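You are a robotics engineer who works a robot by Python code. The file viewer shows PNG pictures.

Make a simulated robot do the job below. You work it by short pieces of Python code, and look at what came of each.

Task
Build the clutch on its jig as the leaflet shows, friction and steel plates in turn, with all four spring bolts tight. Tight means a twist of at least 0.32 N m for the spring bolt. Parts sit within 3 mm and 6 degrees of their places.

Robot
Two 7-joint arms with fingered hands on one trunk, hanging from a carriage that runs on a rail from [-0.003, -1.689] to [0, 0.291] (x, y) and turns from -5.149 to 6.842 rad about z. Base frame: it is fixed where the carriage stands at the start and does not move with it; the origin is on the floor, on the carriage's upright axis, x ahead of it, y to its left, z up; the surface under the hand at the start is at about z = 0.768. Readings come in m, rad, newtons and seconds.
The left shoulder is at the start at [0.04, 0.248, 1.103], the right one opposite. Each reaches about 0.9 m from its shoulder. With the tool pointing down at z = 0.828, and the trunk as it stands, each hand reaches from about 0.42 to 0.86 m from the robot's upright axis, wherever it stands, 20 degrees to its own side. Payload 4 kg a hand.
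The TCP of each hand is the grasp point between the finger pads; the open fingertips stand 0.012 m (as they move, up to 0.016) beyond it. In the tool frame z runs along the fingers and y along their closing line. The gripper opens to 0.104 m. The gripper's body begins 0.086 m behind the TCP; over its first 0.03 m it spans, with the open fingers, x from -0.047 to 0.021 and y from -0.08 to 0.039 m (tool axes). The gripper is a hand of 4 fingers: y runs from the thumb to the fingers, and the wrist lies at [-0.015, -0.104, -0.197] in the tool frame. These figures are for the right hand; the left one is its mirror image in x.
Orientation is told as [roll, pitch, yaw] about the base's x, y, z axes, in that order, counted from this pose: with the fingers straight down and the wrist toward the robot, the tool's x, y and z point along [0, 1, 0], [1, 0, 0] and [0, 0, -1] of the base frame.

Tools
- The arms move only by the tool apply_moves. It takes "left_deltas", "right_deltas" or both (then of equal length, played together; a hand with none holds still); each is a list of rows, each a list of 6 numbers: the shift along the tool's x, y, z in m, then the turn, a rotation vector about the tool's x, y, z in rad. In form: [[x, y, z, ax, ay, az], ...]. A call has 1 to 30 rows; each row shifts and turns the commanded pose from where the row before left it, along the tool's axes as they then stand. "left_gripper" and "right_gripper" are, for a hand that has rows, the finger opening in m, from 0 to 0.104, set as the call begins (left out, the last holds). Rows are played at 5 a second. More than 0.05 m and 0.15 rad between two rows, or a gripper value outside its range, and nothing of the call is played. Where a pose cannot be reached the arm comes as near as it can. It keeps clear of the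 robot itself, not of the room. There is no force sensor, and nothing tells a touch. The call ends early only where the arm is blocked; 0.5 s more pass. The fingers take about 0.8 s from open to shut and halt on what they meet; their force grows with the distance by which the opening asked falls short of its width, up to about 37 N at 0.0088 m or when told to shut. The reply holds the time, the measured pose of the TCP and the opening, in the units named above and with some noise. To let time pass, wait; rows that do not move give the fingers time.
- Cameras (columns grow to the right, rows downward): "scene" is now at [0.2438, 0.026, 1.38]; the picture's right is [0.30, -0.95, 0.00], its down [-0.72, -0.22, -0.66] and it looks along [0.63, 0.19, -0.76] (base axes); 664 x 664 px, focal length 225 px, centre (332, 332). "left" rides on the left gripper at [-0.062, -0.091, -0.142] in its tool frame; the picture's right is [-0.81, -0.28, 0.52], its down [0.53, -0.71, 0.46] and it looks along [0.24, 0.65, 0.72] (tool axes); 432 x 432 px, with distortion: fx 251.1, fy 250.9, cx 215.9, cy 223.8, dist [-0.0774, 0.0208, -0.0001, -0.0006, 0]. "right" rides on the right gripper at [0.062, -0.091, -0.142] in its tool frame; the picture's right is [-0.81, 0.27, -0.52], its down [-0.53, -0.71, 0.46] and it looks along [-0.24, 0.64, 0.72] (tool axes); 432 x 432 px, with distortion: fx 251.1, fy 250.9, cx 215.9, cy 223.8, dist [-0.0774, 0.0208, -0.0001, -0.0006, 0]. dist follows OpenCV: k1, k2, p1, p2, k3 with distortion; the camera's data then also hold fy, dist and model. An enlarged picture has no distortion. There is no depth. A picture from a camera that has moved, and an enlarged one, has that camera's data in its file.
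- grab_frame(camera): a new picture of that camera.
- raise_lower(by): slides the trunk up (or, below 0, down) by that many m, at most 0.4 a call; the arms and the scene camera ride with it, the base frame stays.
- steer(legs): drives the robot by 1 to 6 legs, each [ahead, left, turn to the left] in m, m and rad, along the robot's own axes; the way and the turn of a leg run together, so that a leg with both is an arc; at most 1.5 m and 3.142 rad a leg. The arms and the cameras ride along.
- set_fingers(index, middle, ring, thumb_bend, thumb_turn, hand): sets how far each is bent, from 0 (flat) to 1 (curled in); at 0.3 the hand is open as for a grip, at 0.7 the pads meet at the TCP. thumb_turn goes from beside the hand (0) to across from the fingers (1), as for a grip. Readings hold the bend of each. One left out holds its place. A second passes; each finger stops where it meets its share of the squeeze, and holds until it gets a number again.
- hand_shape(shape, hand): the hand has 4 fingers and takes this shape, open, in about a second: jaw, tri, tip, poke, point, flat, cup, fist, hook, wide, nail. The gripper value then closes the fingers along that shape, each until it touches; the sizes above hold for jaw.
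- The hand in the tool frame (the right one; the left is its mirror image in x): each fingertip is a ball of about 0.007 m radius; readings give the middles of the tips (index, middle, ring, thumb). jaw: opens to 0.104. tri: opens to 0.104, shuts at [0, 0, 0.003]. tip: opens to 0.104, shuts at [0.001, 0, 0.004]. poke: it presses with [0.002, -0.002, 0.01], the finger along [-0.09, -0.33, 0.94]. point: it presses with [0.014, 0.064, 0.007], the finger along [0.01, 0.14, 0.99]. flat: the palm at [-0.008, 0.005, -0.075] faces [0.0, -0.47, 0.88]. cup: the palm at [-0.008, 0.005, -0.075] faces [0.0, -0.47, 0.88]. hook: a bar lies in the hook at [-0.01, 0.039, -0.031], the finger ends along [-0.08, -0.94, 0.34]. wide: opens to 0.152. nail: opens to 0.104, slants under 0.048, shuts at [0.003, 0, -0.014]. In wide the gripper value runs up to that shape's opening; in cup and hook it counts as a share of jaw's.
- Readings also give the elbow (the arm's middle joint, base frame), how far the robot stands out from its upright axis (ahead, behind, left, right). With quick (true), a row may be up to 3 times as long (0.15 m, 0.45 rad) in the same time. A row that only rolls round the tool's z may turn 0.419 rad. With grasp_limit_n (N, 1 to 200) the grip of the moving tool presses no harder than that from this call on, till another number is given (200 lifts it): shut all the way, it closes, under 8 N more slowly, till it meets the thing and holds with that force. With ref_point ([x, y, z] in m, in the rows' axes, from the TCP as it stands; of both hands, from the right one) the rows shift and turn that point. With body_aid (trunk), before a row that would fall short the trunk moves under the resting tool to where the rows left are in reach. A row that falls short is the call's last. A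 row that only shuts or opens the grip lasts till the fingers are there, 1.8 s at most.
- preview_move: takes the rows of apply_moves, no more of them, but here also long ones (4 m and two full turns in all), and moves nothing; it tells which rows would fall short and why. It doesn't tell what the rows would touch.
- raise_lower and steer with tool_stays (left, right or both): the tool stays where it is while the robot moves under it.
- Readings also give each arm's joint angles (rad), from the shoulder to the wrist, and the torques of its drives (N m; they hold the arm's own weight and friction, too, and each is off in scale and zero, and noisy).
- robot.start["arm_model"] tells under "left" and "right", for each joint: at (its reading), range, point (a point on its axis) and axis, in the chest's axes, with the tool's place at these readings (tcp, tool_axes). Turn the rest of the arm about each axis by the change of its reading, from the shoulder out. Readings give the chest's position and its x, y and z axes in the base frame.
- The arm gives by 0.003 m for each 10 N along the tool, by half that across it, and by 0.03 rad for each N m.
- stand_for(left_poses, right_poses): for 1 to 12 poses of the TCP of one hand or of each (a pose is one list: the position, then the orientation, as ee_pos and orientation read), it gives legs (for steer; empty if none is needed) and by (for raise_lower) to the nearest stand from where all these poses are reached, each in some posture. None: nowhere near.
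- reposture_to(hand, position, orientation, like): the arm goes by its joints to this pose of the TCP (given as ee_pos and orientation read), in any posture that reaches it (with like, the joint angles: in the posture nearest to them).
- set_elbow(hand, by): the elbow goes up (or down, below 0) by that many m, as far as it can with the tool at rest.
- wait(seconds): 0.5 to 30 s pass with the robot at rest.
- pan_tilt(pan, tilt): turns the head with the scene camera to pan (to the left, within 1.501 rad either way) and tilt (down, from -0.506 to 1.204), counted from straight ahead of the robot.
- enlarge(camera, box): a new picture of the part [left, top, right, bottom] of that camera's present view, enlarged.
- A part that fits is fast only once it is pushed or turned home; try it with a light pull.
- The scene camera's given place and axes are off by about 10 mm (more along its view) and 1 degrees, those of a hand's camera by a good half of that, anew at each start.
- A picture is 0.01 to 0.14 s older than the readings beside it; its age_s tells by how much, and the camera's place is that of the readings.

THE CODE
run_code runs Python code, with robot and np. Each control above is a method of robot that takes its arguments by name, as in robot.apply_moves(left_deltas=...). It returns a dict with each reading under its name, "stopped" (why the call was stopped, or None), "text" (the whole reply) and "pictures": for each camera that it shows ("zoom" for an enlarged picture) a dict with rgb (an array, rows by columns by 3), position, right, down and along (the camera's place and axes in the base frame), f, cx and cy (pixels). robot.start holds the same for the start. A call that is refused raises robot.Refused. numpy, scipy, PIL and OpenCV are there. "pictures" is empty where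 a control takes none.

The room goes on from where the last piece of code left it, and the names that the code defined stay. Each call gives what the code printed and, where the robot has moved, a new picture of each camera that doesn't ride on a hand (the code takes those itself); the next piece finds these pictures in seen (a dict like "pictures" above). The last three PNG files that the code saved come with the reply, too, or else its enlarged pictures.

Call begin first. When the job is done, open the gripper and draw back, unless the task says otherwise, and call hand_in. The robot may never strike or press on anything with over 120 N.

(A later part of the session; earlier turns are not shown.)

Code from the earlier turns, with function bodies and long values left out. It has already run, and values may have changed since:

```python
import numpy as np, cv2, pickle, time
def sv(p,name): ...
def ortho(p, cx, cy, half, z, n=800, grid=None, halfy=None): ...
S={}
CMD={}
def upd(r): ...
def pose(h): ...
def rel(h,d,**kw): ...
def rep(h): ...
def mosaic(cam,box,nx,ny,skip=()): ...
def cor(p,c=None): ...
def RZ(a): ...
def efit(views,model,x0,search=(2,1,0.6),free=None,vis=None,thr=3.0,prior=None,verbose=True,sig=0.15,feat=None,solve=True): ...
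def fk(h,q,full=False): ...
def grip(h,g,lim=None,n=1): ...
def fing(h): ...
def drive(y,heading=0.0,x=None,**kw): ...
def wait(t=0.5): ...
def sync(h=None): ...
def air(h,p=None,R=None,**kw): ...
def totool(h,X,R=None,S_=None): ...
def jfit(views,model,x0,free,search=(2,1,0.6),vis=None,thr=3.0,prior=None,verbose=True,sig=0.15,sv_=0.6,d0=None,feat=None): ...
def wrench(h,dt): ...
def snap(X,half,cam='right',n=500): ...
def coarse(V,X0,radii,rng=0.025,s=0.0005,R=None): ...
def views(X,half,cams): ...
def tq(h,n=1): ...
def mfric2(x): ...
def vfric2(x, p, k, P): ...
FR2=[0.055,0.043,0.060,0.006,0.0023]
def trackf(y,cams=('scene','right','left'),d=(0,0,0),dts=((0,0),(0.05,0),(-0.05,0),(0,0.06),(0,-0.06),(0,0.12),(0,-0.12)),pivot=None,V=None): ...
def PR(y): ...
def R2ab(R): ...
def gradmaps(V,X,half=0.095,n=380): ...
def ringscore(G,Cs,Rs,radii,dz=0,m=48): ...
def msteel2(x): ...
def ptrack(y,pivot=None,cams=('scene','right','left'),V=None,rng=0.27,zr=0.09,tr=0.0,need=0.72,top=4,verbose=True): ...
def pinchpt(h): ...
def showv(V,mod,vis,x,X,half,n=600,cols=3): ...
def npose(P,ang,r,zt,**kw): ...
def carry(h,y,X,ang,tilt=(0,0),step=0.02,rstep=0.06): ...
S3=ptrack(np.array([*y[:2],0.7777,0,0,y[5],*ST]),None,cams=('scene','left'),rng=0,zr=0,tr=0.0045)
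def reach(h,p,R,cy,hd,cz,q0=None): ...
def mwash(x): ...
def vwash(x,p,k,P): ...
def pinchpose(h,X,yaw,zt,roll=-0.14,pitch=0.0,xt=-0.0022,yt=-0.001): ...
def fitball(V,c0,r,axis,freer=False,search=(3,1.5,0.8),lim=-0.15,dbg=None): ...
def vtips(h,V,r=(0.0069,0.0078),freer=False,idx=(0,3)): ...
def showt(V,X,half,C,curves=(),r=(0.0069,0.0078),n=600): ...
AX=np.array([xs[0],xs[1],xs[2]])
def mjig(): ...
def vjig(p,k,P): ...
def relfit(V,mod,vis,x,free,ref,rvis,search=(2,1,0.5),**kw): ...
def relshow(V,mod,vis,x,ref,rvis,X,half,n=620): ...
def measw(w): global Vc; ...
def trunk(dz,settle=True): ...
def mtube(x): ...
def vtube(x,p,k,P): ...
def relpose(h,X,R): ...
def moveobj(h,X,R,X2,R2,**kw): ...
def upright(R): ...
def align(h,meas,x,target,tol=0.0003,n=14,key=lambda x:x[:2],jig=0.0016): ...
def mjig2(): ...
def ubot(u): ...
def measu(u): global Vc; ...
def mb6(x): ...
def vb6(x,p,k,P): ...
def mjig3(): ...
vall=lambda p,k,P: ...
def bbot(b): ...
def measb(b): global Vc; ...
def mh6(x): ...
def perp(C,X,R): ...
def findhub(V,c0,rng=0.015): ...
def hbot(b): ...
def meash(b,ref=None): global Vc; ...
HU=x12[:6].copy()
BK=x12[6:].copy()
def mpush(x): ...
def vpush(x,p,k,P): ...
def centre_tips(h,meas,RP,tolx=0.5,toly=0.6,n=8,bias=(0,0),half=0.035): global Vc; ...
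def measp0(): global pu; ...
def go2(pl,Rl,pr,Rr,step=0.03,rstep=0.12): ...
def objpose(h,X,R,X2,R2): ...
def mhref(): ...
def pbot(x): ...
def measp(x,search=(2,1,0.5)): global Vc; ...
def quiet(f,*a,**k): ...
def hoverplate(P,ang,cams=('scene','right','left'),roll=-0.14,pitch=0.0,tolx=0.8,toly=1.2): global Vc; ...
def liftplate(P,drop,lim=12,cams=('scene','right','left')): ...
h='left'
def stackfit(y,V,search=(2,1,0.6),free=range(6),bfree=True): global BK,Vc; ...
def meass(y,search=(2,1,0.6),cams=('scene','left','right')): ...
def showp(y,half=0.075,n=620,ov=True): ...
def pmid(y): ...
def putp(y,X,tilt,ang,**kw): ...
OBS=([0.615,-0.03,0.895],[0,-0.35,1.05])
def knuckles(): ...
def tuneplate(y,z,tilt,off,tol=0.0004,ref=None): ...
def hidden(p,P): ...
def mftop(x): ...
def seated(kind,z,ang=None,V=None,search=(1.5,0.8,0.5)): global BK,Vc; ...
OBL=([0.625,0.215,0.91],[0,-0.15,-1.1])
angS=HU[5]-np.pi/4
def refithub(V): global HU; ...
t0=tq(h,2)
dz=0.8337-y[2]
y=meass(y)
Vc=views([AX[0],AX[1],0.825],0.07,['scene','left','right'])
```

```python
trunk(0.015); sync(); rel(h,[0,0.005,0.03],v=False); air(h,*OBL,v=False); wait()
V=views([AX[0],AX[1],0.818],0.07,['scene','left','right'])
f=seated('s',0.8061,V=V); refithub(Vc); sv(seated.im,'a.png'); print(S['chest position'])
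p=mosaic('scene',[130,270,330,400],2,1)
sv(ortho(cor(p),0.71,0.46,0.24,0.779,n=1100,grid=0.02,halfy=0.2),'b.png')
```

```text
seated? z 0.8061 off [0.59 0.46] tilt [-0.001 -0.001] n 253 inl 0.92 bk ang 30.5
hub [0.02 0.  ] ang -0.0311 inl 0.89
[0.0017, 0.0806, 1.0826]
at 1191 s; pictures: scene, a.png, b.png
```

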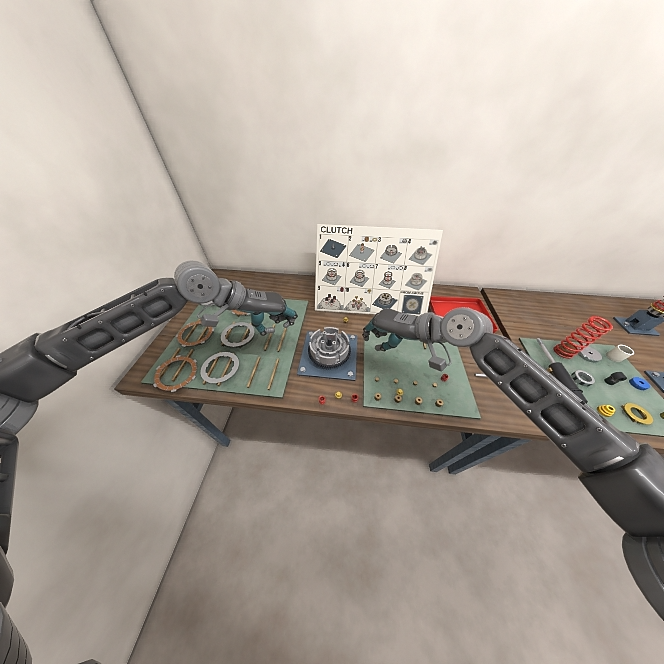

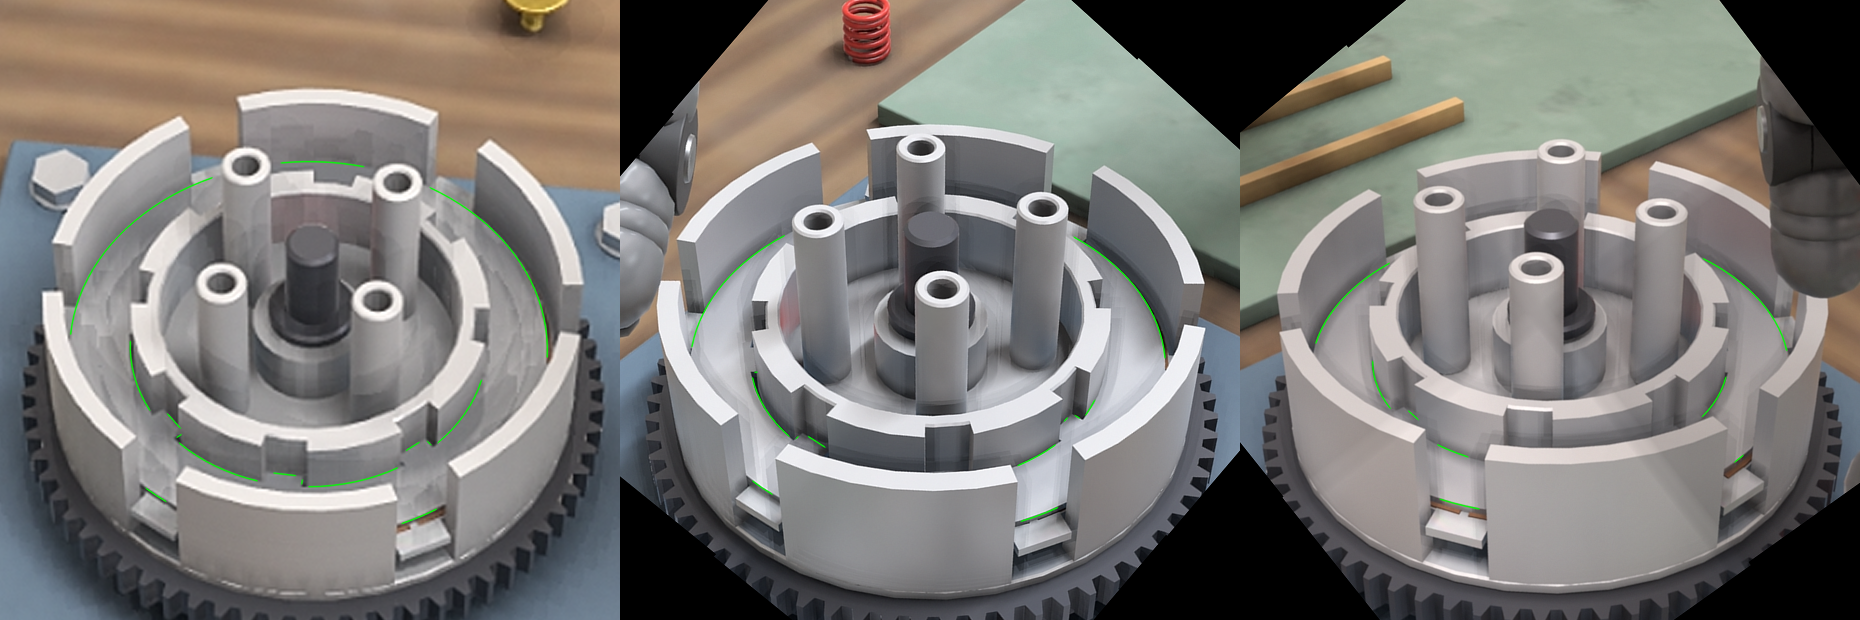

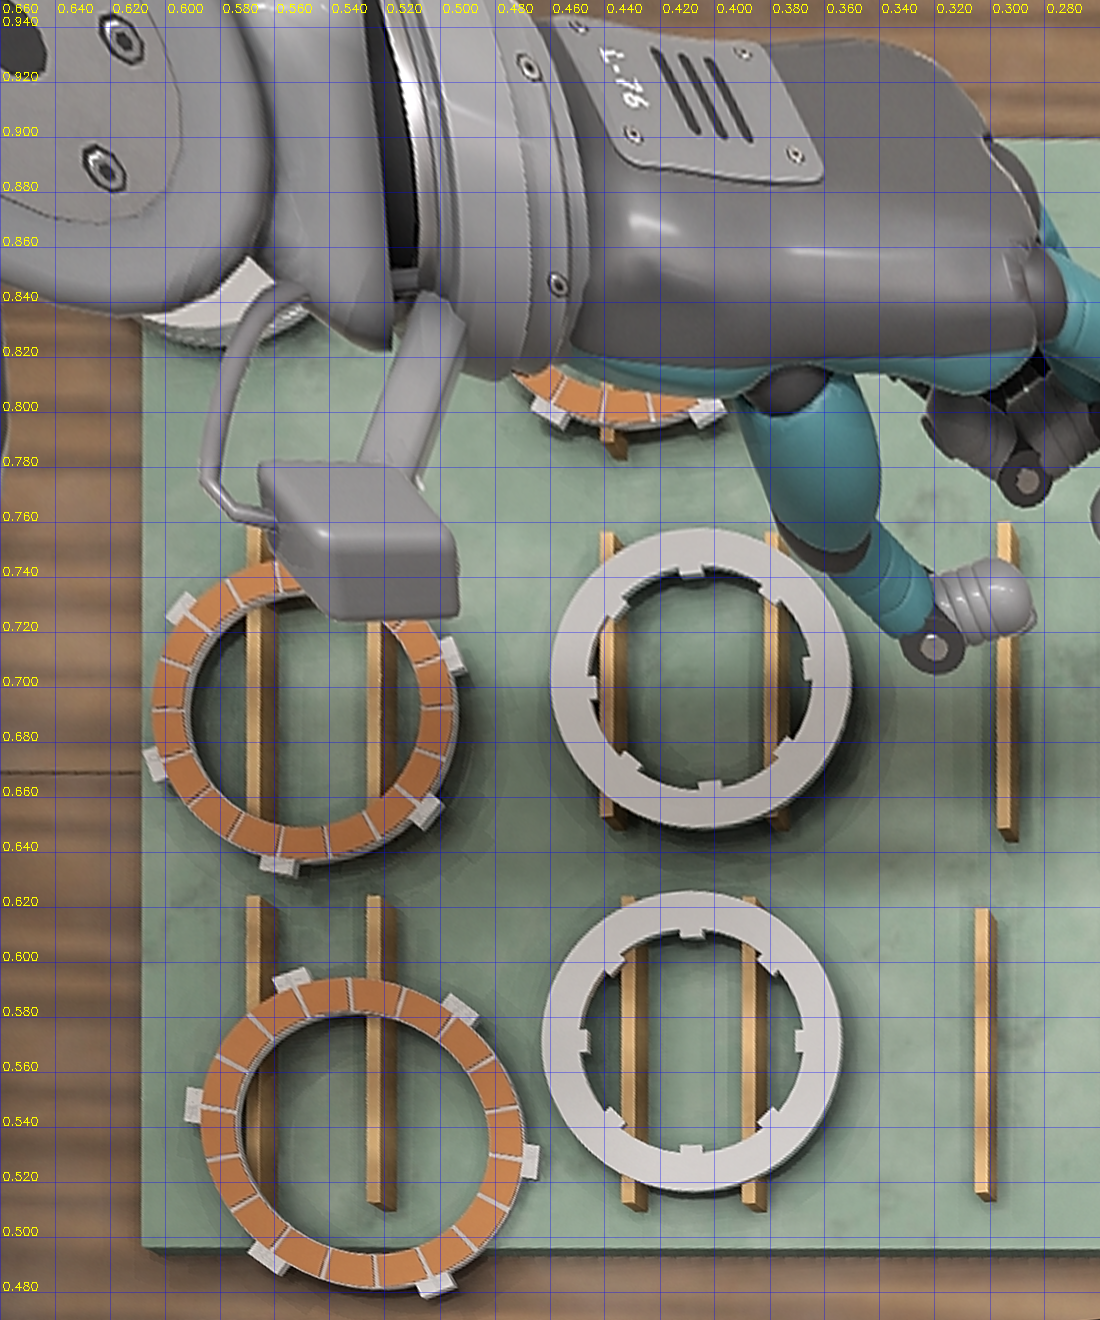

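```python
def elb(h,p,R,cy,hd,cz=1.07):
    q,e=reach(h,p,R,cy,hd,cz); P,RR,pts,axs=fk(h,q,True); W=pts@RZ(hd).T+[0,cy,cz]
    return 'e%.3f q4 %.2f q2 %.2f elbow y %.3f wrist y %.3f'%(e,q[3],q[1],W[3][1],W[5][1])
print(elb('left',[0.648,0.274,0.77],[-0.14,0,-0.04],0.08,-0.3))
T_={'F3':([0.641,0.557,0.768],[-0.14,0,-0.16]),'F2':([0.49,0.51,0.768],[-0.14,0,0.35]),'F4':([0.80,0.42,0.768],[-0.14,0,0.3]),'S3':([0.525,0.41,0.768],[-0.14,0,0]),'S1':([0.657,0.40,0.768],[-0.14,0,0.09]),'ins':([0.667,0.14,0.84],[-0.14,0.3,-1.55])}
for cy,hd in((-0.05,-0.3),(-0.03,-0.2),(-0.08,-0.15),(0.0,-0.15)):
    print(cy,hd)
    for k,(p_,o_) in T_.items(): print('  ',k,elb('left',p_,o_,cy,hd))
    print('   obs',elb('right',*OBS,cy,hd))
```

```text
e0.000 q4 1.89 q2 1.29 elbow y 0.567 wrist y 0.321
-0.05 -0.3
   F3 e0.000 q4 0.97 q2 1.57 elbow y 0.477 wrist y 0.616
   F2 e0.000 q4 1.90 q2 2.17 elbow y 0.466 wrist y 0.514
   F4 e0.000 q4 0.87 q2 1.10 elbow y 0.397 wrist y 0.429
   S3 e0.000 q4 1.96 q2 2.04 elbow y 0.484 wrist y 0.452
   S1 e0.000 q4 1.58 q2 1.65 elbow y 0.483 wrist y 0.434
   ins e0.000 q4 1.17 q2 0.88 elbow y 0.332 wrist y 0.183
   obs e0.000 q4 1.20 q2 0.11 elbow y -0.399 wrist y -0.183
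-0.03 -0.2
   F3 e0.000 q4 1.00 q2 1.40 elbow y 0.501 wrist y 0.614
   F2 e0.000 q4 1.93 q2 2.01 elbow y 0.517 wrist y 0.512
   F4 e0.000 q4 0.78 q2 0.91 elbow y 0.400 wrist y 0.430
   S3 e0.000 q4 1.96 q2 1.87 elbow y 0.523 wrist y 0.452
   S1 e0.000 q4 1.56 q2 1.44 elbow y 0.505 wrist y 0.432
   ins e0.000 q4 1.02 q2 0.65 elbow y 0.323 wrist y 0.180
   obs e0.000 q4 1.36 q2 0.31 elbow y -0.412 wrist y -0.179
-0.08 -0.15
   F3 e0.000 q4 0.62 q2 1.17 elbow y 0.427 wrist y 0.615
   F2 e0.000 q4 1.76 q2 1.94 elbow y 0.475 wrist y 0.515
   F4 e0.000 q4 0.33 q2 0.70 elbow y 0.309 wrist y 0.430
   S3 e0.000 q4 1.82 q2 1.81 elbow y 0.481 wrist y 0.453
   S1 e0.000 q4 1.40 q2 1.36 elbow y 0.456 wrist y 0.434
   ins e0.000 q4 0.93 q2 0.63 elbow y 0.286 wrist y 0.181
   obs e0.000 q4 1.36 q2 0.28 elbow y -0.439 wrist y -0.181
0.0 -0.15
   F3 e0.000 q4 1.09 q2 1.33 elbow y 0.533 wrist y 0.614
   F2 e0.000 q4 1.99 q2 1.92 elbow y 0.558 wrist y 0.512
   F4 e0.000 q4 0.78 q2 0.80 elbow y 0.417 wrist y 0.426
   S3 e0.000 q4 2.00 q2 1.75 elbow y 0.561 wrist y 0.451
   S1 e0.000 q4 1.57 q2 1.32 elbow y 0.530 wrist y 0.434
   ins e0.000 q4 0.91 q2 0.50 elbow y 0.325 wrist y 0.184
   obs e0.000 q4 1.44 q2 0.46 elbow y -0.412 wrist y -0.184
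at 1191 s; pictures: none, as the robot has not moved
```

```python
drive(-0.03,-0.22,tool_stays='both'); upd(robot.pan_tilt(pan=0.65,tilt=0.85)); rep('right')
air(h,[0.56,0.36,0.88],[0,0,-0.2],v=False); air(h,[0.50,0.50,0.85],[0,0,0.3]); wait(); print(S['left_elbow'])
V=views([0.538,0.529,0.778],0.075,['scene','left'])
def findf(V,X0,rng=0.012):
    c=coarse(V,X0,FR2[:2],rng); best=None
    for a in np.arange(0,60,12):
        try: z=quiet(ptrack,np.array([*c,0,0,np.radians(a),*FR2]),None,V=V,rng=0.15,zr=0,need=0,top=2)
        except Exception as e: print(e); continue
        if best is None or jfit.inl*jfit.n>best[0]: best=(jfit.inl*jfit.n,z,ptrack.im,jfit.inl)
    print(best[1][:6],best[3]); findf.im=best[2]; return best[1]
F2=findf(V,[0.538,0.529,0.779]); sv(findf.im,'a.png')
```

```text
chest [-0.0007, -0.0275, 1.085] hd -0.219 elbows [0.2572, 0.483, 1.0404] [0.2808, -0.4106, 1.0406]
right p [ 0.6159 -0.0286  0.9003] o [ 0.002 -0.346  1.042] err mm [-0.1 -0.4  0. ] rad [0. 0. 0.] gap 0.0217
left p [0.5002 0.502  0.8498] o [0.    0.    0.298] err mm [ 0.2  2.  -0.2] rad [-0.     0.    -0.002] gap 0.0219
[0.0727, 0.5146, 1.1827]
[ 0.5384  0.53    0.7764  0.0947 -0.0583  0.3934] 0.8609406952965235
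at 1204 s; pictures: scene, a.png
```

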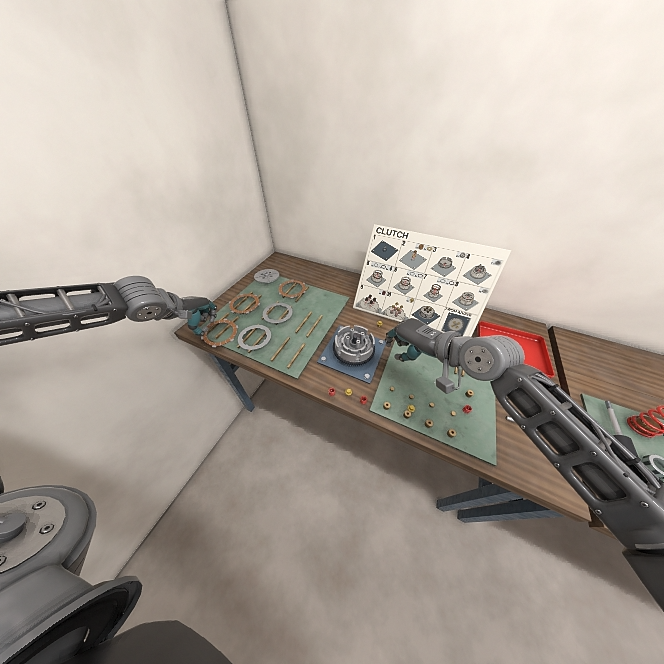

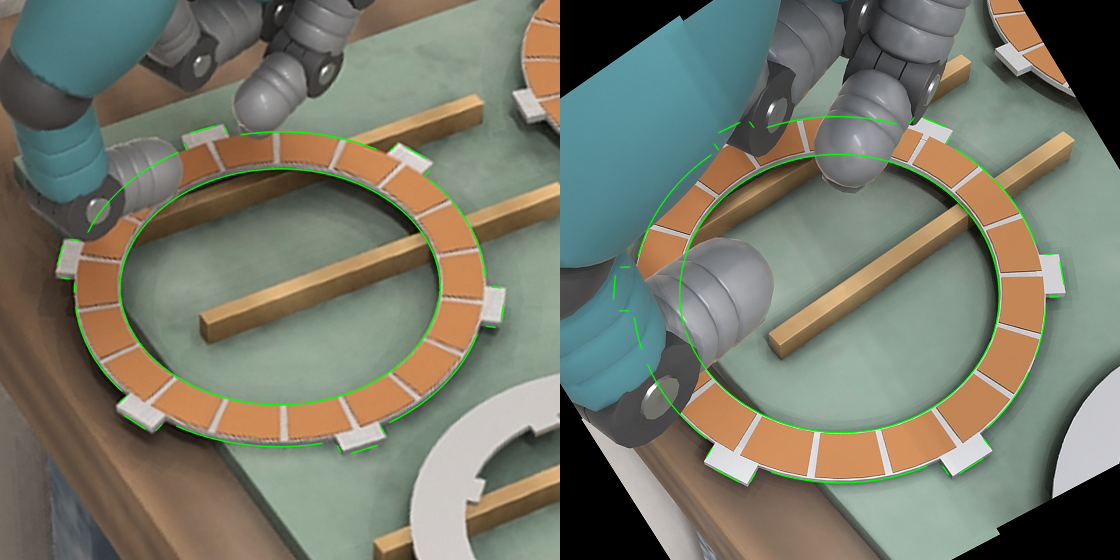

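```python
air(h,[0.62,0.53,0.85],[0.02,0.05,0.0]); wait(); print(S['left_elbow'])
V=views([0.692,0.549,0.779],0.075,['scene','left'])
F3=findf(V,[0.692,0.549,0.779]); im0=findf.im
angp=F3[5]+np.round((np.pi-F3[5])/(np.pi/3))*np.pi/3; print(np.degrees(angp))
def wristpos(h):
    p,R=pose(h); return p+R@np.array([0.015 if h=='left' else -0.015,-0.104,-0.197])
P,drop=hoverplate(F3,angp,cams=('scene','left'),roll=0.0,pitch=0.08); print(P[:6],drop,wristpos(h),S['left_elbow'])
sv(np.vstack([im0,cv2.resize(hoverplate.im,(1120,560))]),'a.png')
```

```text
left p [0.6187 0.5293 0.8504] o [ 0.022  0.053 -0.002] err mm [-1.3 -0.7  0.4] rad [ 0.002  0.003 -0.002] gap 0.0219
[0.1735, 0.5173, 1.0973]
[ 0.6911  0.5495  0.7797 -0.0007  0.0004  0.8815] 0.9274193548387096
170.50691227193388
tips off mm [-2.5  0.4] dz [14.  17.7] inl 0.89
tips off mm [-0.5 -0.1] dz [16.3 20.5] inl 0.92
[ 0.6918  0.5504  0.7789 -0.0011 -0.0017  0.8802] 0.014921970774894381 [0.5551 0.5888 0.9867] [0.217, 0.5045, 1.0491]
at 1209 s; pictures: scene, a.png
```

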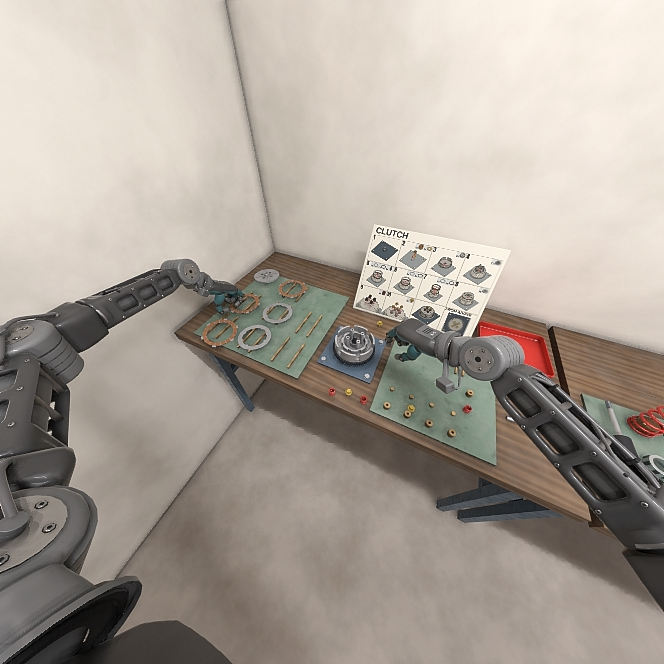

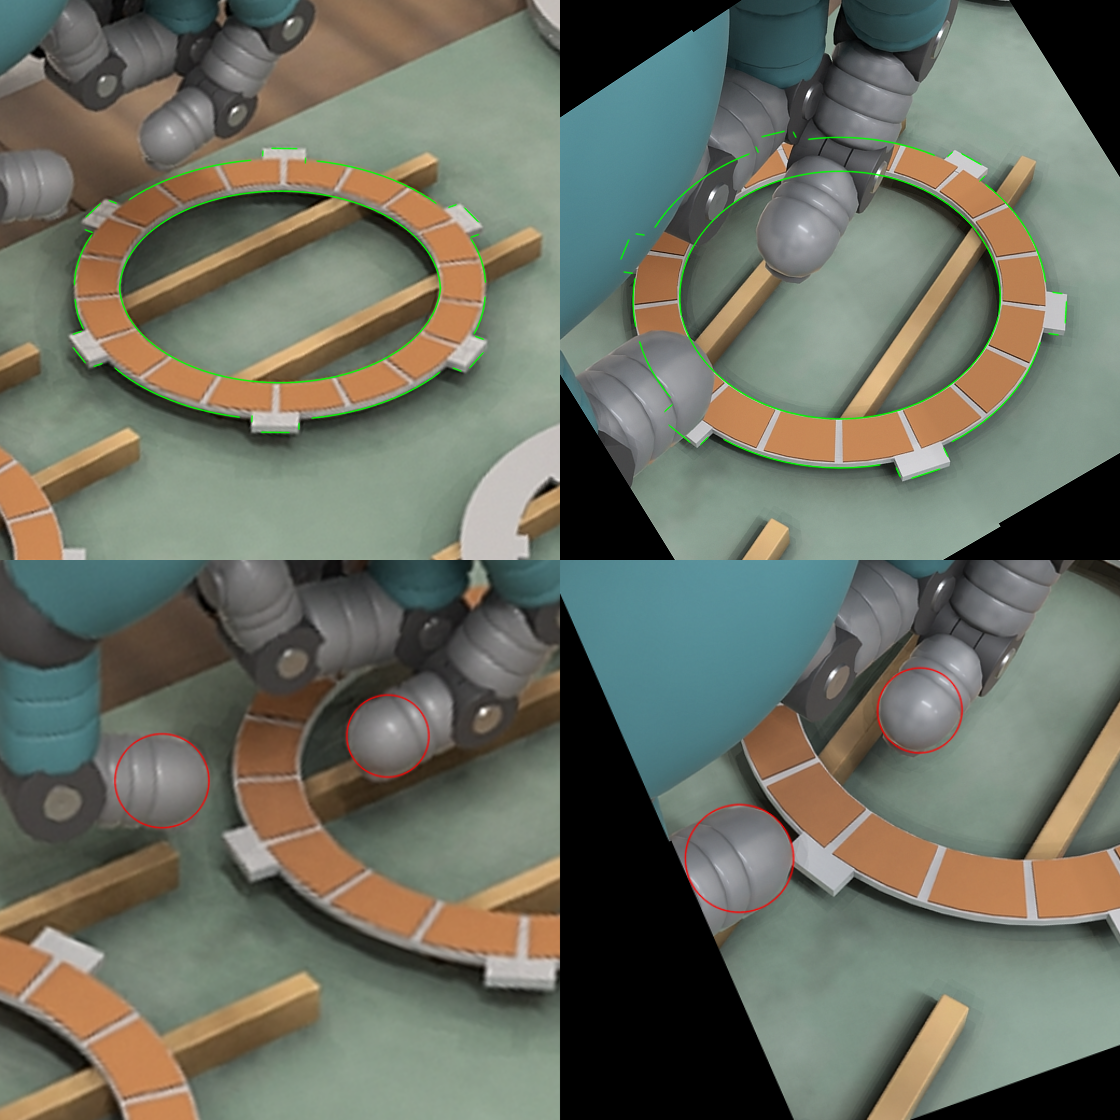

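```python
y=liftplate(P,drop-0.0003,12,cams=('scene','left')); sv(ptrack.im,'a.png')
a,B_=totool(h,y[:3],PR(y)); print(a*1000)
```

```text
left nail gap 0.0087 bend [0.74, 1.0, 1.0, 0.5, 1.0] tips mm [[-3.6, 12.1, -13.8], [8.7, -2.9, -58.0], [25.2, -3.9, -64.4], [-2.0, -13.8, -14.4]]
left nail gap 0.0084 bend [0.74, 1.0, 1.0, 0.5, 1.0] tips mm [[-4.3, 10.6, -12.7], [8.7, -2.9, -58.0], [24.9, -3.8, -64.8], [-1.8, -14.5, -14.0]]
jfit [ 0.6904  0.5506  0.8006  0.1265 -0.0672  0.885 ] n [239, 182] med 0.078 inl 0.80 D [[-0.1, -0.0, -0.1], [0.4, 0.2, 0.3]]
[ -2.4043  50.0944 -15.7956]
at 1218 s; pictures: scene, a.png
```

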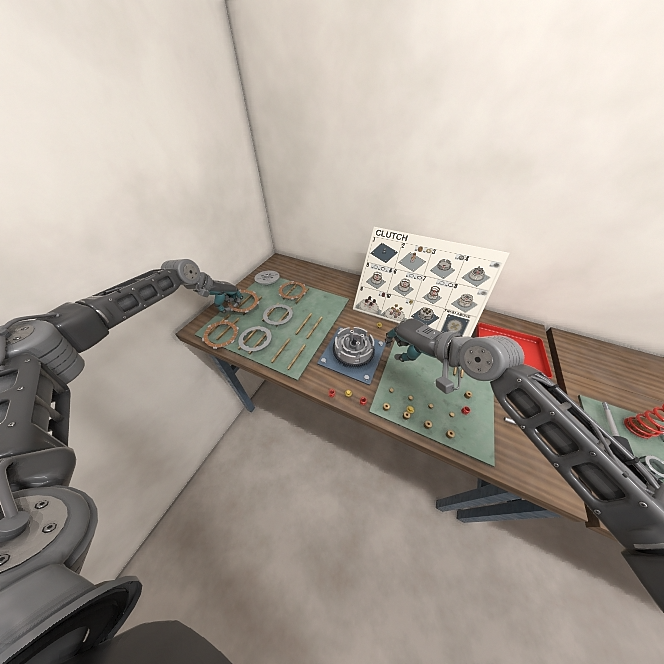

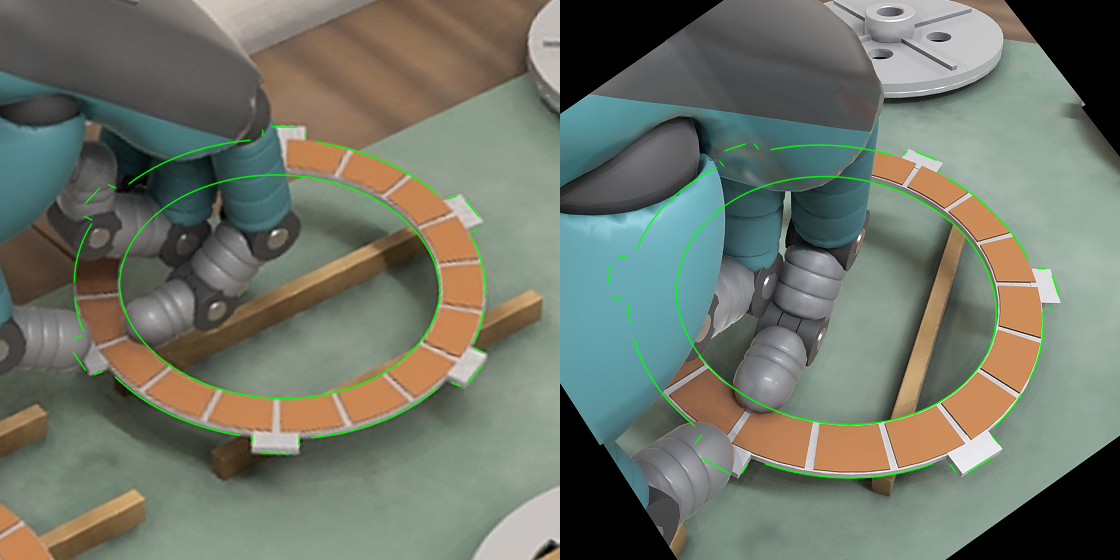

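```python
code='''
def deliver(y,tilt):
    fr=len(y)==11; per=np.pi/3 if fr else np.pi/4; y=y.copy(); sync('left')
    d=y[:3]-pinchpt('left'); a=np.arctan2(d[1],d[0]); y[5]+=np.round((a-y[5])/per)*per
    ref=BK if fr else HU; ang=(BK[5]-2*np.pi/3) if fr else HU[5]-np.pi/2
    y=putp(y,[y[0]-0.005,y[1]-0.01,y[2]+0.03],y[3:5],y[5],step=0.015,v=False)
    y=putp(y,[0.66,min(y[1],0.30),0.868],(0,0),min(y[5],-0.1),step=0.025,rstep=0.08,v=False)
    y=putp(y,[0.665,0.19,0.873],(0,0),-1.0,step=0.02,rstep=0.08,v=False)
    y=putp(y,[ref[0],ref[1],0.868],(0.05,0),ang,step=0.02,rstep=0.08,v=False)
    y=putp(y,[ref[0],ref[1],0.855],(tilt-0.03,0),ang,step=0.008,rstep=0.06,v=False); wait(1.0); fing('left')
    y=ptrack(y,pinchpt('left'),rng=0.12,zr=0.03); y=stackfit(y,ptrack.V); refithub(Vc); return stackfit(y,Vc)
def lowerp(y,clear):
    t0=tq('left',2)
    k=knuckles(); m=min(k[0],k[1]*1.25)
    for dz in(-(m-clear)*0.6/1000,-(m-clear)*0.4/1000):
        trunk(dz); y=y.copy(); y[2]+=dz; y=meass(y); F=wrench('left',tq('left',1)-t0)[:3]; print(F.round(1),knuckles().round(1))
        if F[2]>1.2: break
    return y
def finishp(kind,z):
    trunk(0.015); sync(); rel('left',[0,0.005,0.03],v=False); air('left',*OBL,v=False); wait()
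    f=seated(kind,z); refithub(Vc); sv(seated.im,'a.png'); return f
'''
open('lib30.py','w').write(code); exec(code)
sync(); trunk(-0.02); y[2]-=0.0; y=y.copy()
y[2]-=0.02
print(CMD['left'][0],y[:3])
```

```text
[0.6403 0.5613 0.7689] [0.6904 0.5506 0.7806]
at 1219 s; pictures: scene
```

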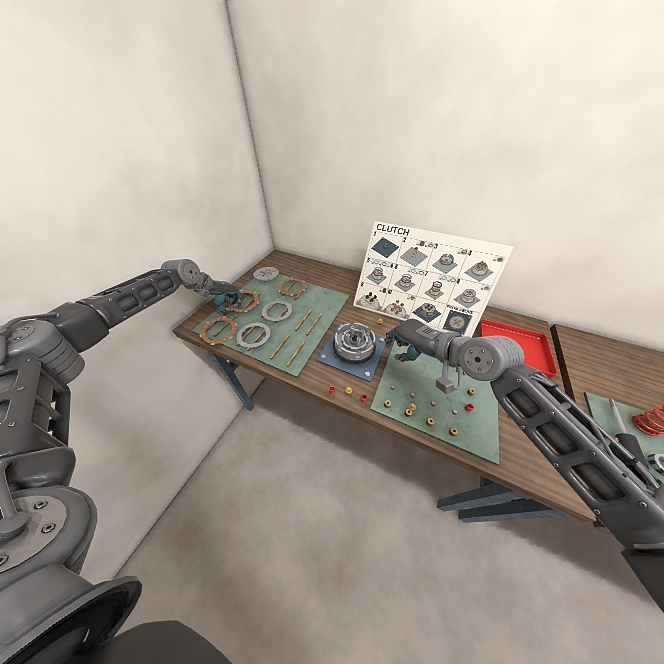

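```python
rel(h,[0,0,0.024],step=0.008); wait(1.0); fing(h); y[2]+=0.024
y=ptrack(y,pinchpt(h),cams=('scene','left'),rng=0.18)
y=deliver(y,0.18)
y=tuneplate(y,0.843,0.18,np.array([0,-0.0005])); print(knuckles()); sv(showp(y),'a.png'); print(S['chest position'])
```

```text
left p [0.6396 0.5612 0.793 ] o [ 0.004  0.08  -0.162] err mm [-0.7 -0.1  0.1] rad [0. 0. 0.] gap 0.0081
left nail gap 0.0081 bend [0.74, 1.0, 1.0, 0.5, 1.0] tips mm [[-5.4, 11.1, -13.0], [8.7, -2.9, -58.0], [24.9, -3.8, -64.8], [-1.9, -14.0, -14.0]]
jfit [ 0.6888  0.5451  0.8051  0.0729 -0.0794  0.8013] n [233, 186] med 0.075 inl 0.81 D [[-0.1, -0.0, -0.1], [0.4, 0.2, 0.3]]
left nail gap 0.0078 bend [0.74, 1.0, 1.0, 0.5, 1.0] tips mm [[-3.6, 11.6, -12.8], [8.7, -2.9, -58.0], [24.9, -3.8, -64.8], [-2.7, -13.6, -13.7]]
jfit [ 0.6675  0.0888  0.8555  0.1736 -0.0323 -1.5504] n [251, 222, 195] med 0.092 inl 0.80 D [[0.0, 0.1, 0.0], [0.1, 0.3, -0.1], [-0.2, -0.6, -0.1]]
plate-hub mm [ 2.45 -0.41] -basket [2.28 0.11] z 0.8554 tilt [ 0.174 -0.033] dang 0.010 bk ang 30.6 inl 0.81
hub [0.   0.04] ang -0.0317 inl 0.83
plate-hub mm [ 2.46 -0.43] -basket [2.28 0.11] z 0.8554 tilt [ 0.174 -0.033] dang 0.010 bk ang 30.6 inl 0.81
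plate-hub mm [-0.2  -1.15] -basket [-0.4  -0.66] z 0.8426 tilt [0.18  0.003] dang -0.002 bk ang 30.5 inl 0.79
plate-hub mm [ 0.59 -0.7 ] -basket [ 0.38 -0.14] z 0.8444 tilt [0.182 0.003] dang -0.001 bk ang 30.6 inl 0.79
plate-hub mm [ 0.57 -0.88] -basket [ 0.36 -0.32] z 0.8429 tilt [0.181 0.003] dang -0.002 bk ang 30.5 inl 0.79
aligned after 2 e mm [0.37 0.11]
[10.3519  9.1107 25.881 ]
[0.0001, -0.0288, 1.0709]
at 1234 s; pictures: scene, a.png
```

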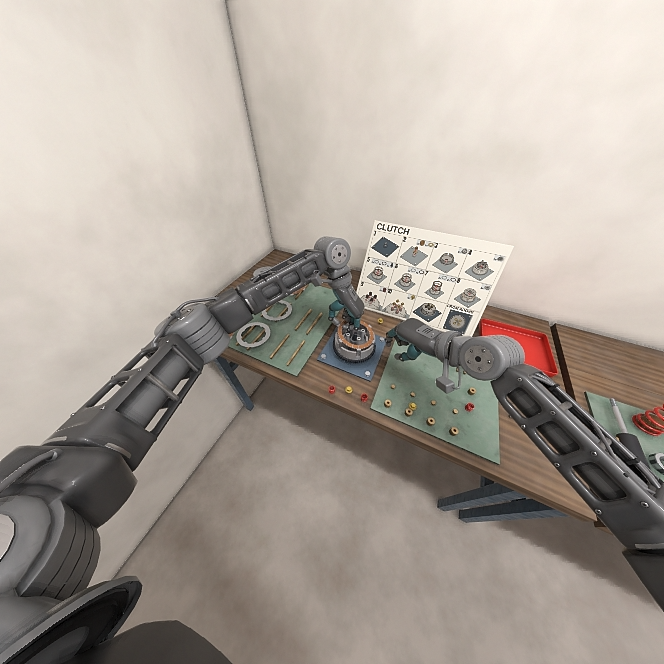

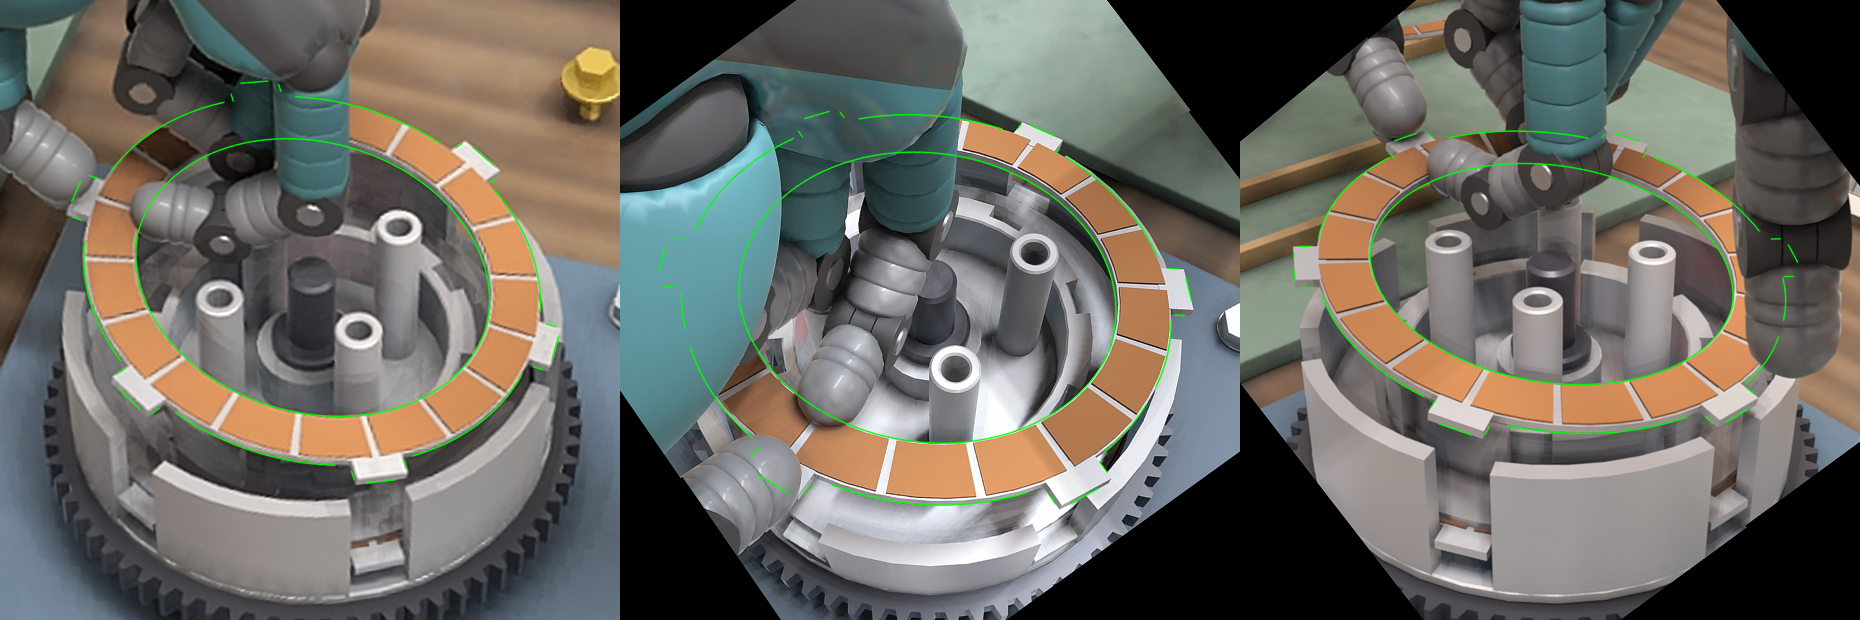

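```python
y=lowerp(y,1.2)
ok=np.linalg.norm(pmid(y)-BK[:2]-[0,-0.0004])<0.0008 and abs(stackfit.da)<0.012
print(ok); sv(showp(y,ov=False),'b.png')
if ok:
    grip(h,0.021,200); wait(); fing(h); f=finishp('f',0.8089)
```

```text
plate-hub mm [ 1.07 -1.37] -basket [ 0.96 -0.86] z 0.8376 tilt [ 0.177 -0.022] dang -0.012 bk ang 30.6 inl 0.80
[-0.6  0.1 -0.2] [ 5.   3.5 20.5]
plate-hub mm [ 1.01 -1.43] -basket [ 0.87 -0.89] z 0.8337 tilt [ 0.176 -0.022] dang -0.012 bk ang 30.5 inl 0.80
[-0.7  0.1  0.2] [ 1.3  0.2 16.8]
False
at 1239 s; pictures: scene, b.png
```

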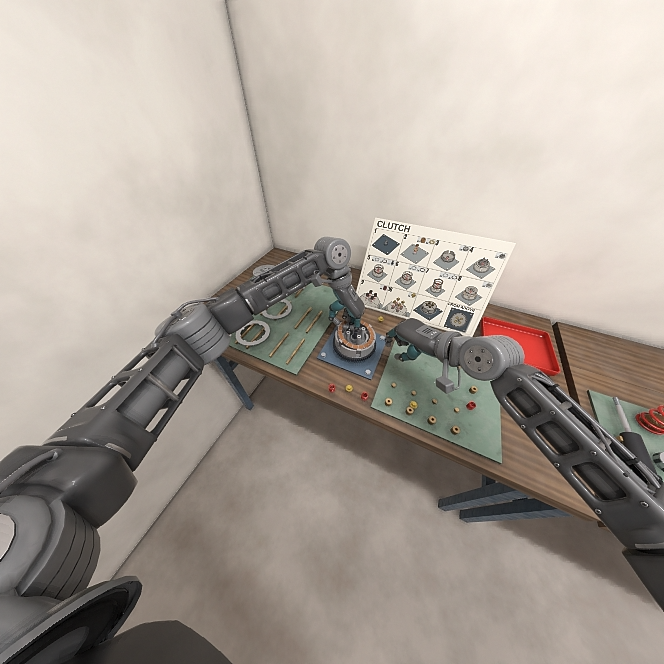

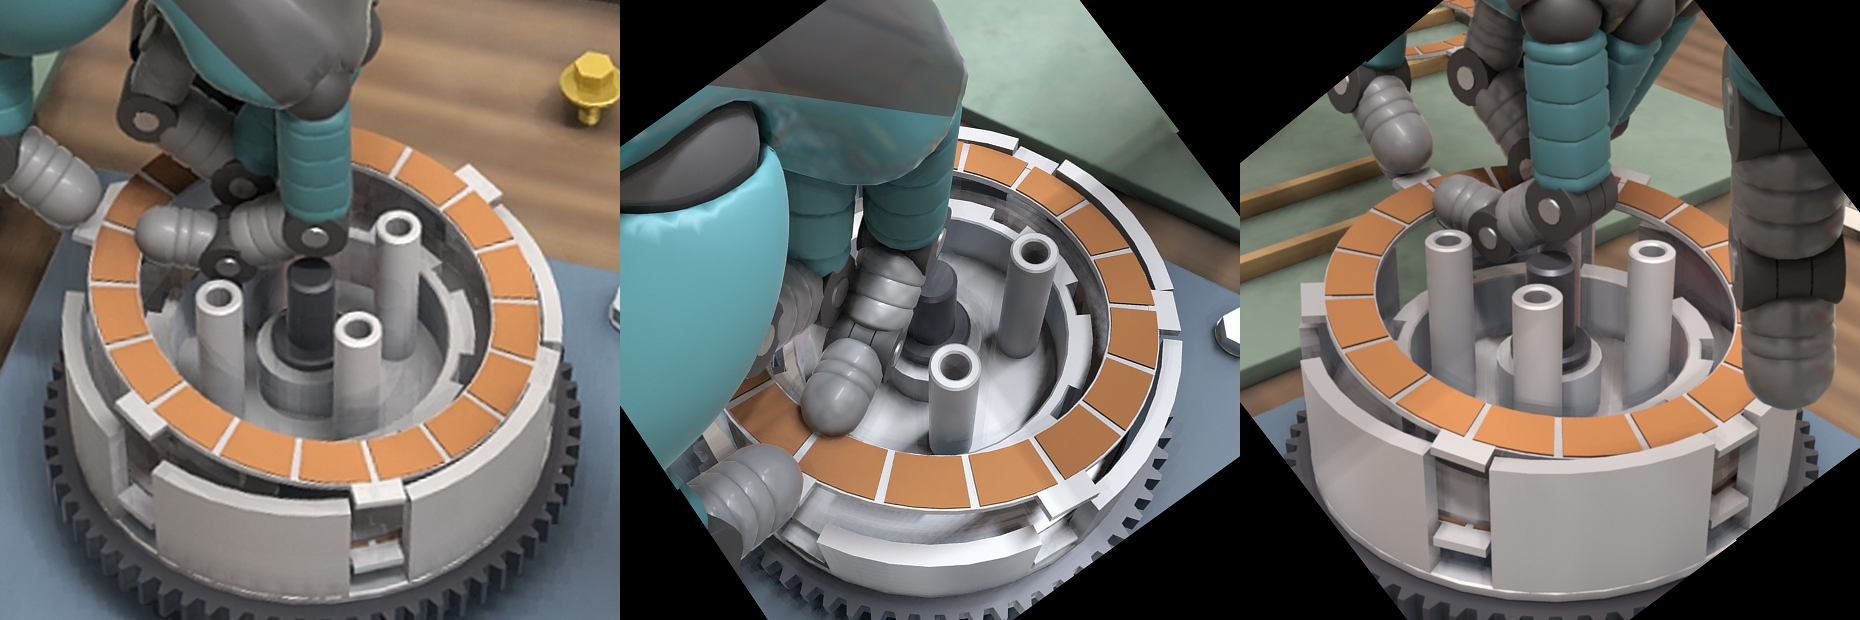

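```python
def dropin(y,ztune,tilt,off,clear,tolp,tola,tries=3):
    fr=len(y)==11
    for k in range(tries):
        if y[2]<ztune-0.001: dz=ztune-y[2]; trunk(dz); y=y.copy(); y[2]+=dz; y=meass(y)
        y=tuneplate(y,ztune,tilt,np.array(off),tol=0.00035)
        kn=knuckles(); dz=-(min(kn[0],kn[1]*1.25)-clear)/1000
        if dz<-0.0005: trunk(dz); y[2]+=dz
        y=meass(y); print(knuckles().round(1)); ref=BK if fr else HU
        e=pmid(y)-ref[:2]-off; lat=abs(e[0]-stackfit.da*0.05)
        if np.linalg.norm(e)<tolp and abs(stackfit.da)<tola and lat<tolp+0.0001:
            sv(showp(y,ov=False,n=450),'b.png'); grip('left',0.0215,200); wait(); fing('left'); return y,True
    sv(showp(y,ov=False),'b.png'); return y,False
y,ok=dropin(y,0.8365,0.18,[0,-0.0004],1.2,0.0006,0.01)
if ok: f=finishp('f',0.8089)
```

```text
plate-hub mm [ 0.83 -1.41] -basket [ 0.71 -0.84] z 0.8368 tilt [ 0.176 -0.022] dang -0.013 bk ang 30.6 inl 0.79
plate-hub mm [ 0.04 -0.86] -basket [-0.16 -0.33] z 0.8366 tilt [ 0.178 -0.   ] dang 0.004 bk ang 30.5 inl 0.77
aligned after 0 e mm [-0.16  0.07]
plate-hub mm [ 0.02 -0.98] -basket [-0.18 -0.46] z 0.8342 tilt [ 0.178 -0.   ] dang 0.004 bk ang 30.5 inl 0.79
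[ 0.6 -0.  16.5]
left nail gap 0.0229 bend [0.71, 0.92, 0.95, 0.5, 1.0] tips mm [[-1.7, 19.1, -12.9], [9.5, -4.2, -45.1], [24.7, -7.4, -54.7], [-2.0, -18.2, -14.3]]
seated? z 0.8088 off [ 0.01 -0.44] tilt [-0.001 -0.002] n 345 inl 0.71 bk ang 30.4
hub [0.02 0.02] ang -0.0432 inl 0.90
at 1249 s; pictures: scene, b.png, a.png
```

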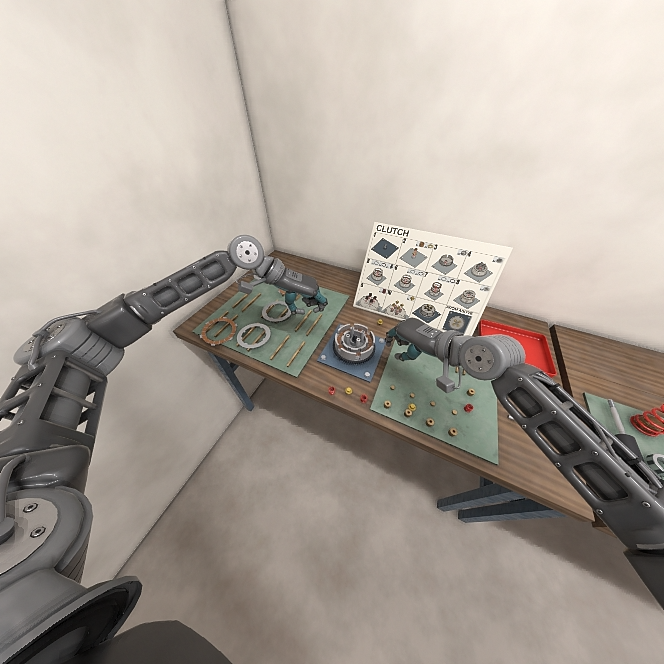

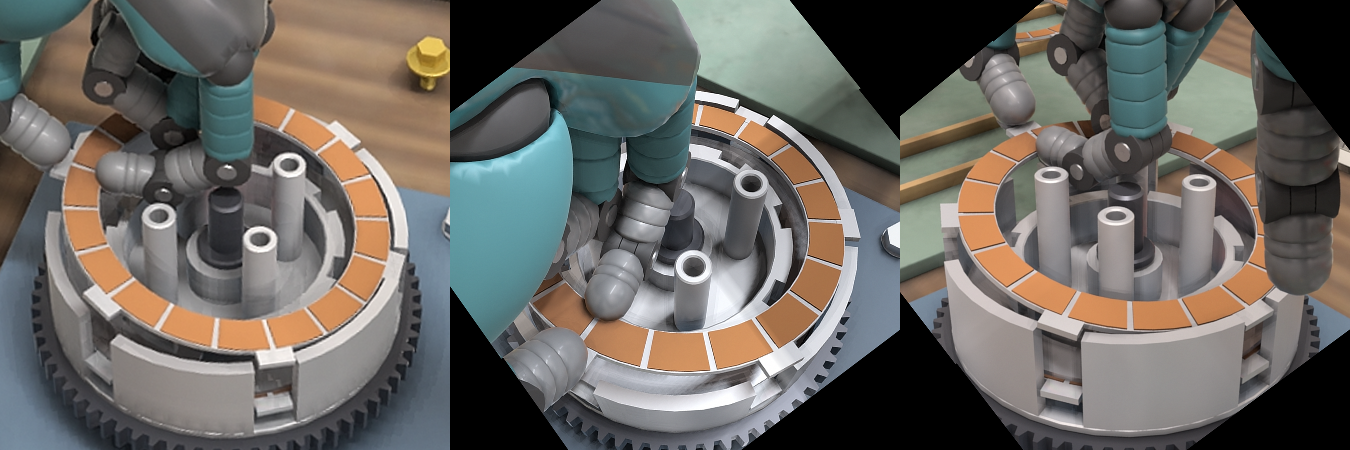

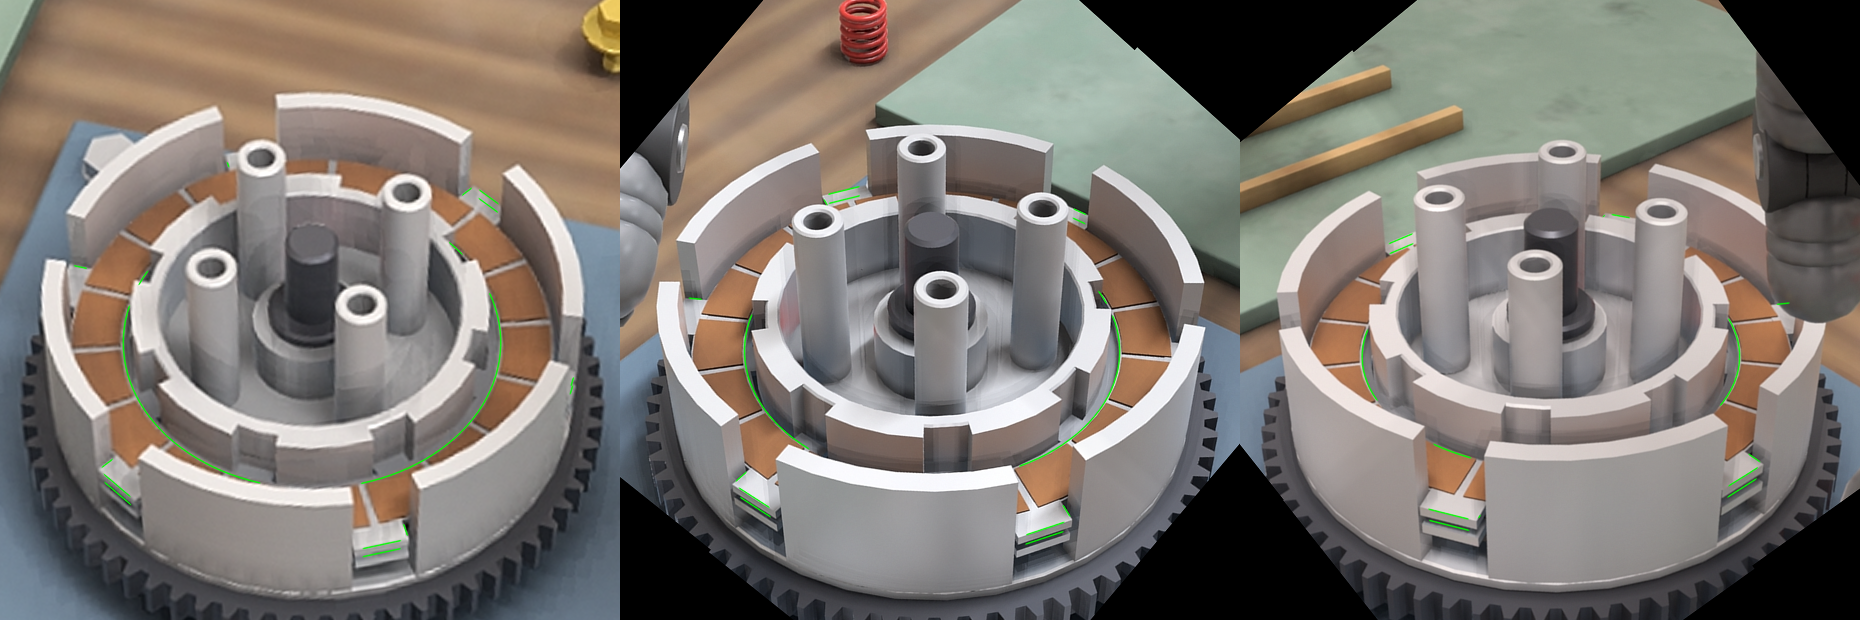

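```python
air(h,[0.57,0.34,0.88],[-0.14,0,-0.3],v=False); print(S['left_elbow'])
P,drop=hoverplate(S3,S3[5]+3*np.pi/4,cams=('scene','left')); print(P[:6],drop,S['left_elbow']); im0=hoverplate.im
y=liftplate(P,drop,13,cams=('scene','left')); sv(np.vstack([cv2.resize(im0,(1120,560)),ptrack.im]),'a.png')
a,B_=totool(h,y[:3],PR(y)); print(a*1000,S['chest position'],CMD['right'][0])
```

```text
[0.1503, 0.5233, 1.1228]
tips off mm [-2.6  0.3] dz [16.3 16. ] inl 0.83
tips off mm [ 0.1 -0.1] dz [17.6 17.8] inl 0.86
[0.5713 0.409  0.7784 0.0019 0.0016 0.7875] 0.013124136387330614 [0.13, 0.52, 1.1579]
left nail gap 0.0084 bend [0.74, 0.96, 0.98, 0.5, 1.0] tips mm [[-4.1, 11.0, -13.2], [8.8, -3.9, -51.9], [24.4, -5.8, -60.0], [-3.0, -14.7, -13.9]]
left nail gap 0.0 bend [0.77, 1.0, 1.0, 0.51, 1.0] tips mm [[-4.6, 3.7, -13.1], [8.7, -2.5, -58.9], [24.9, -5.6, -66.3], [-1.8, -6.9, -15.3]]
jfit [0.5717 0.4107 0.7927 0.2863 0.1706 0.8334] n [139, 124] med 0.283 inl 0.54 D [[-0.1, 0.0, -0.0], [0.2, -0.1, 0.0]]
Traceback (most recent call last):
  File "code168", line 3, in <module>
    y=liftplate(P,drop,13,cams=('scene','left')); sv(np.vstack([cv2.resize(im0,(1120,560)),ptrack.im]),'a.png')
RuntimeError: poor fit
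at 1262 s; pictures: scene, bad.png
```

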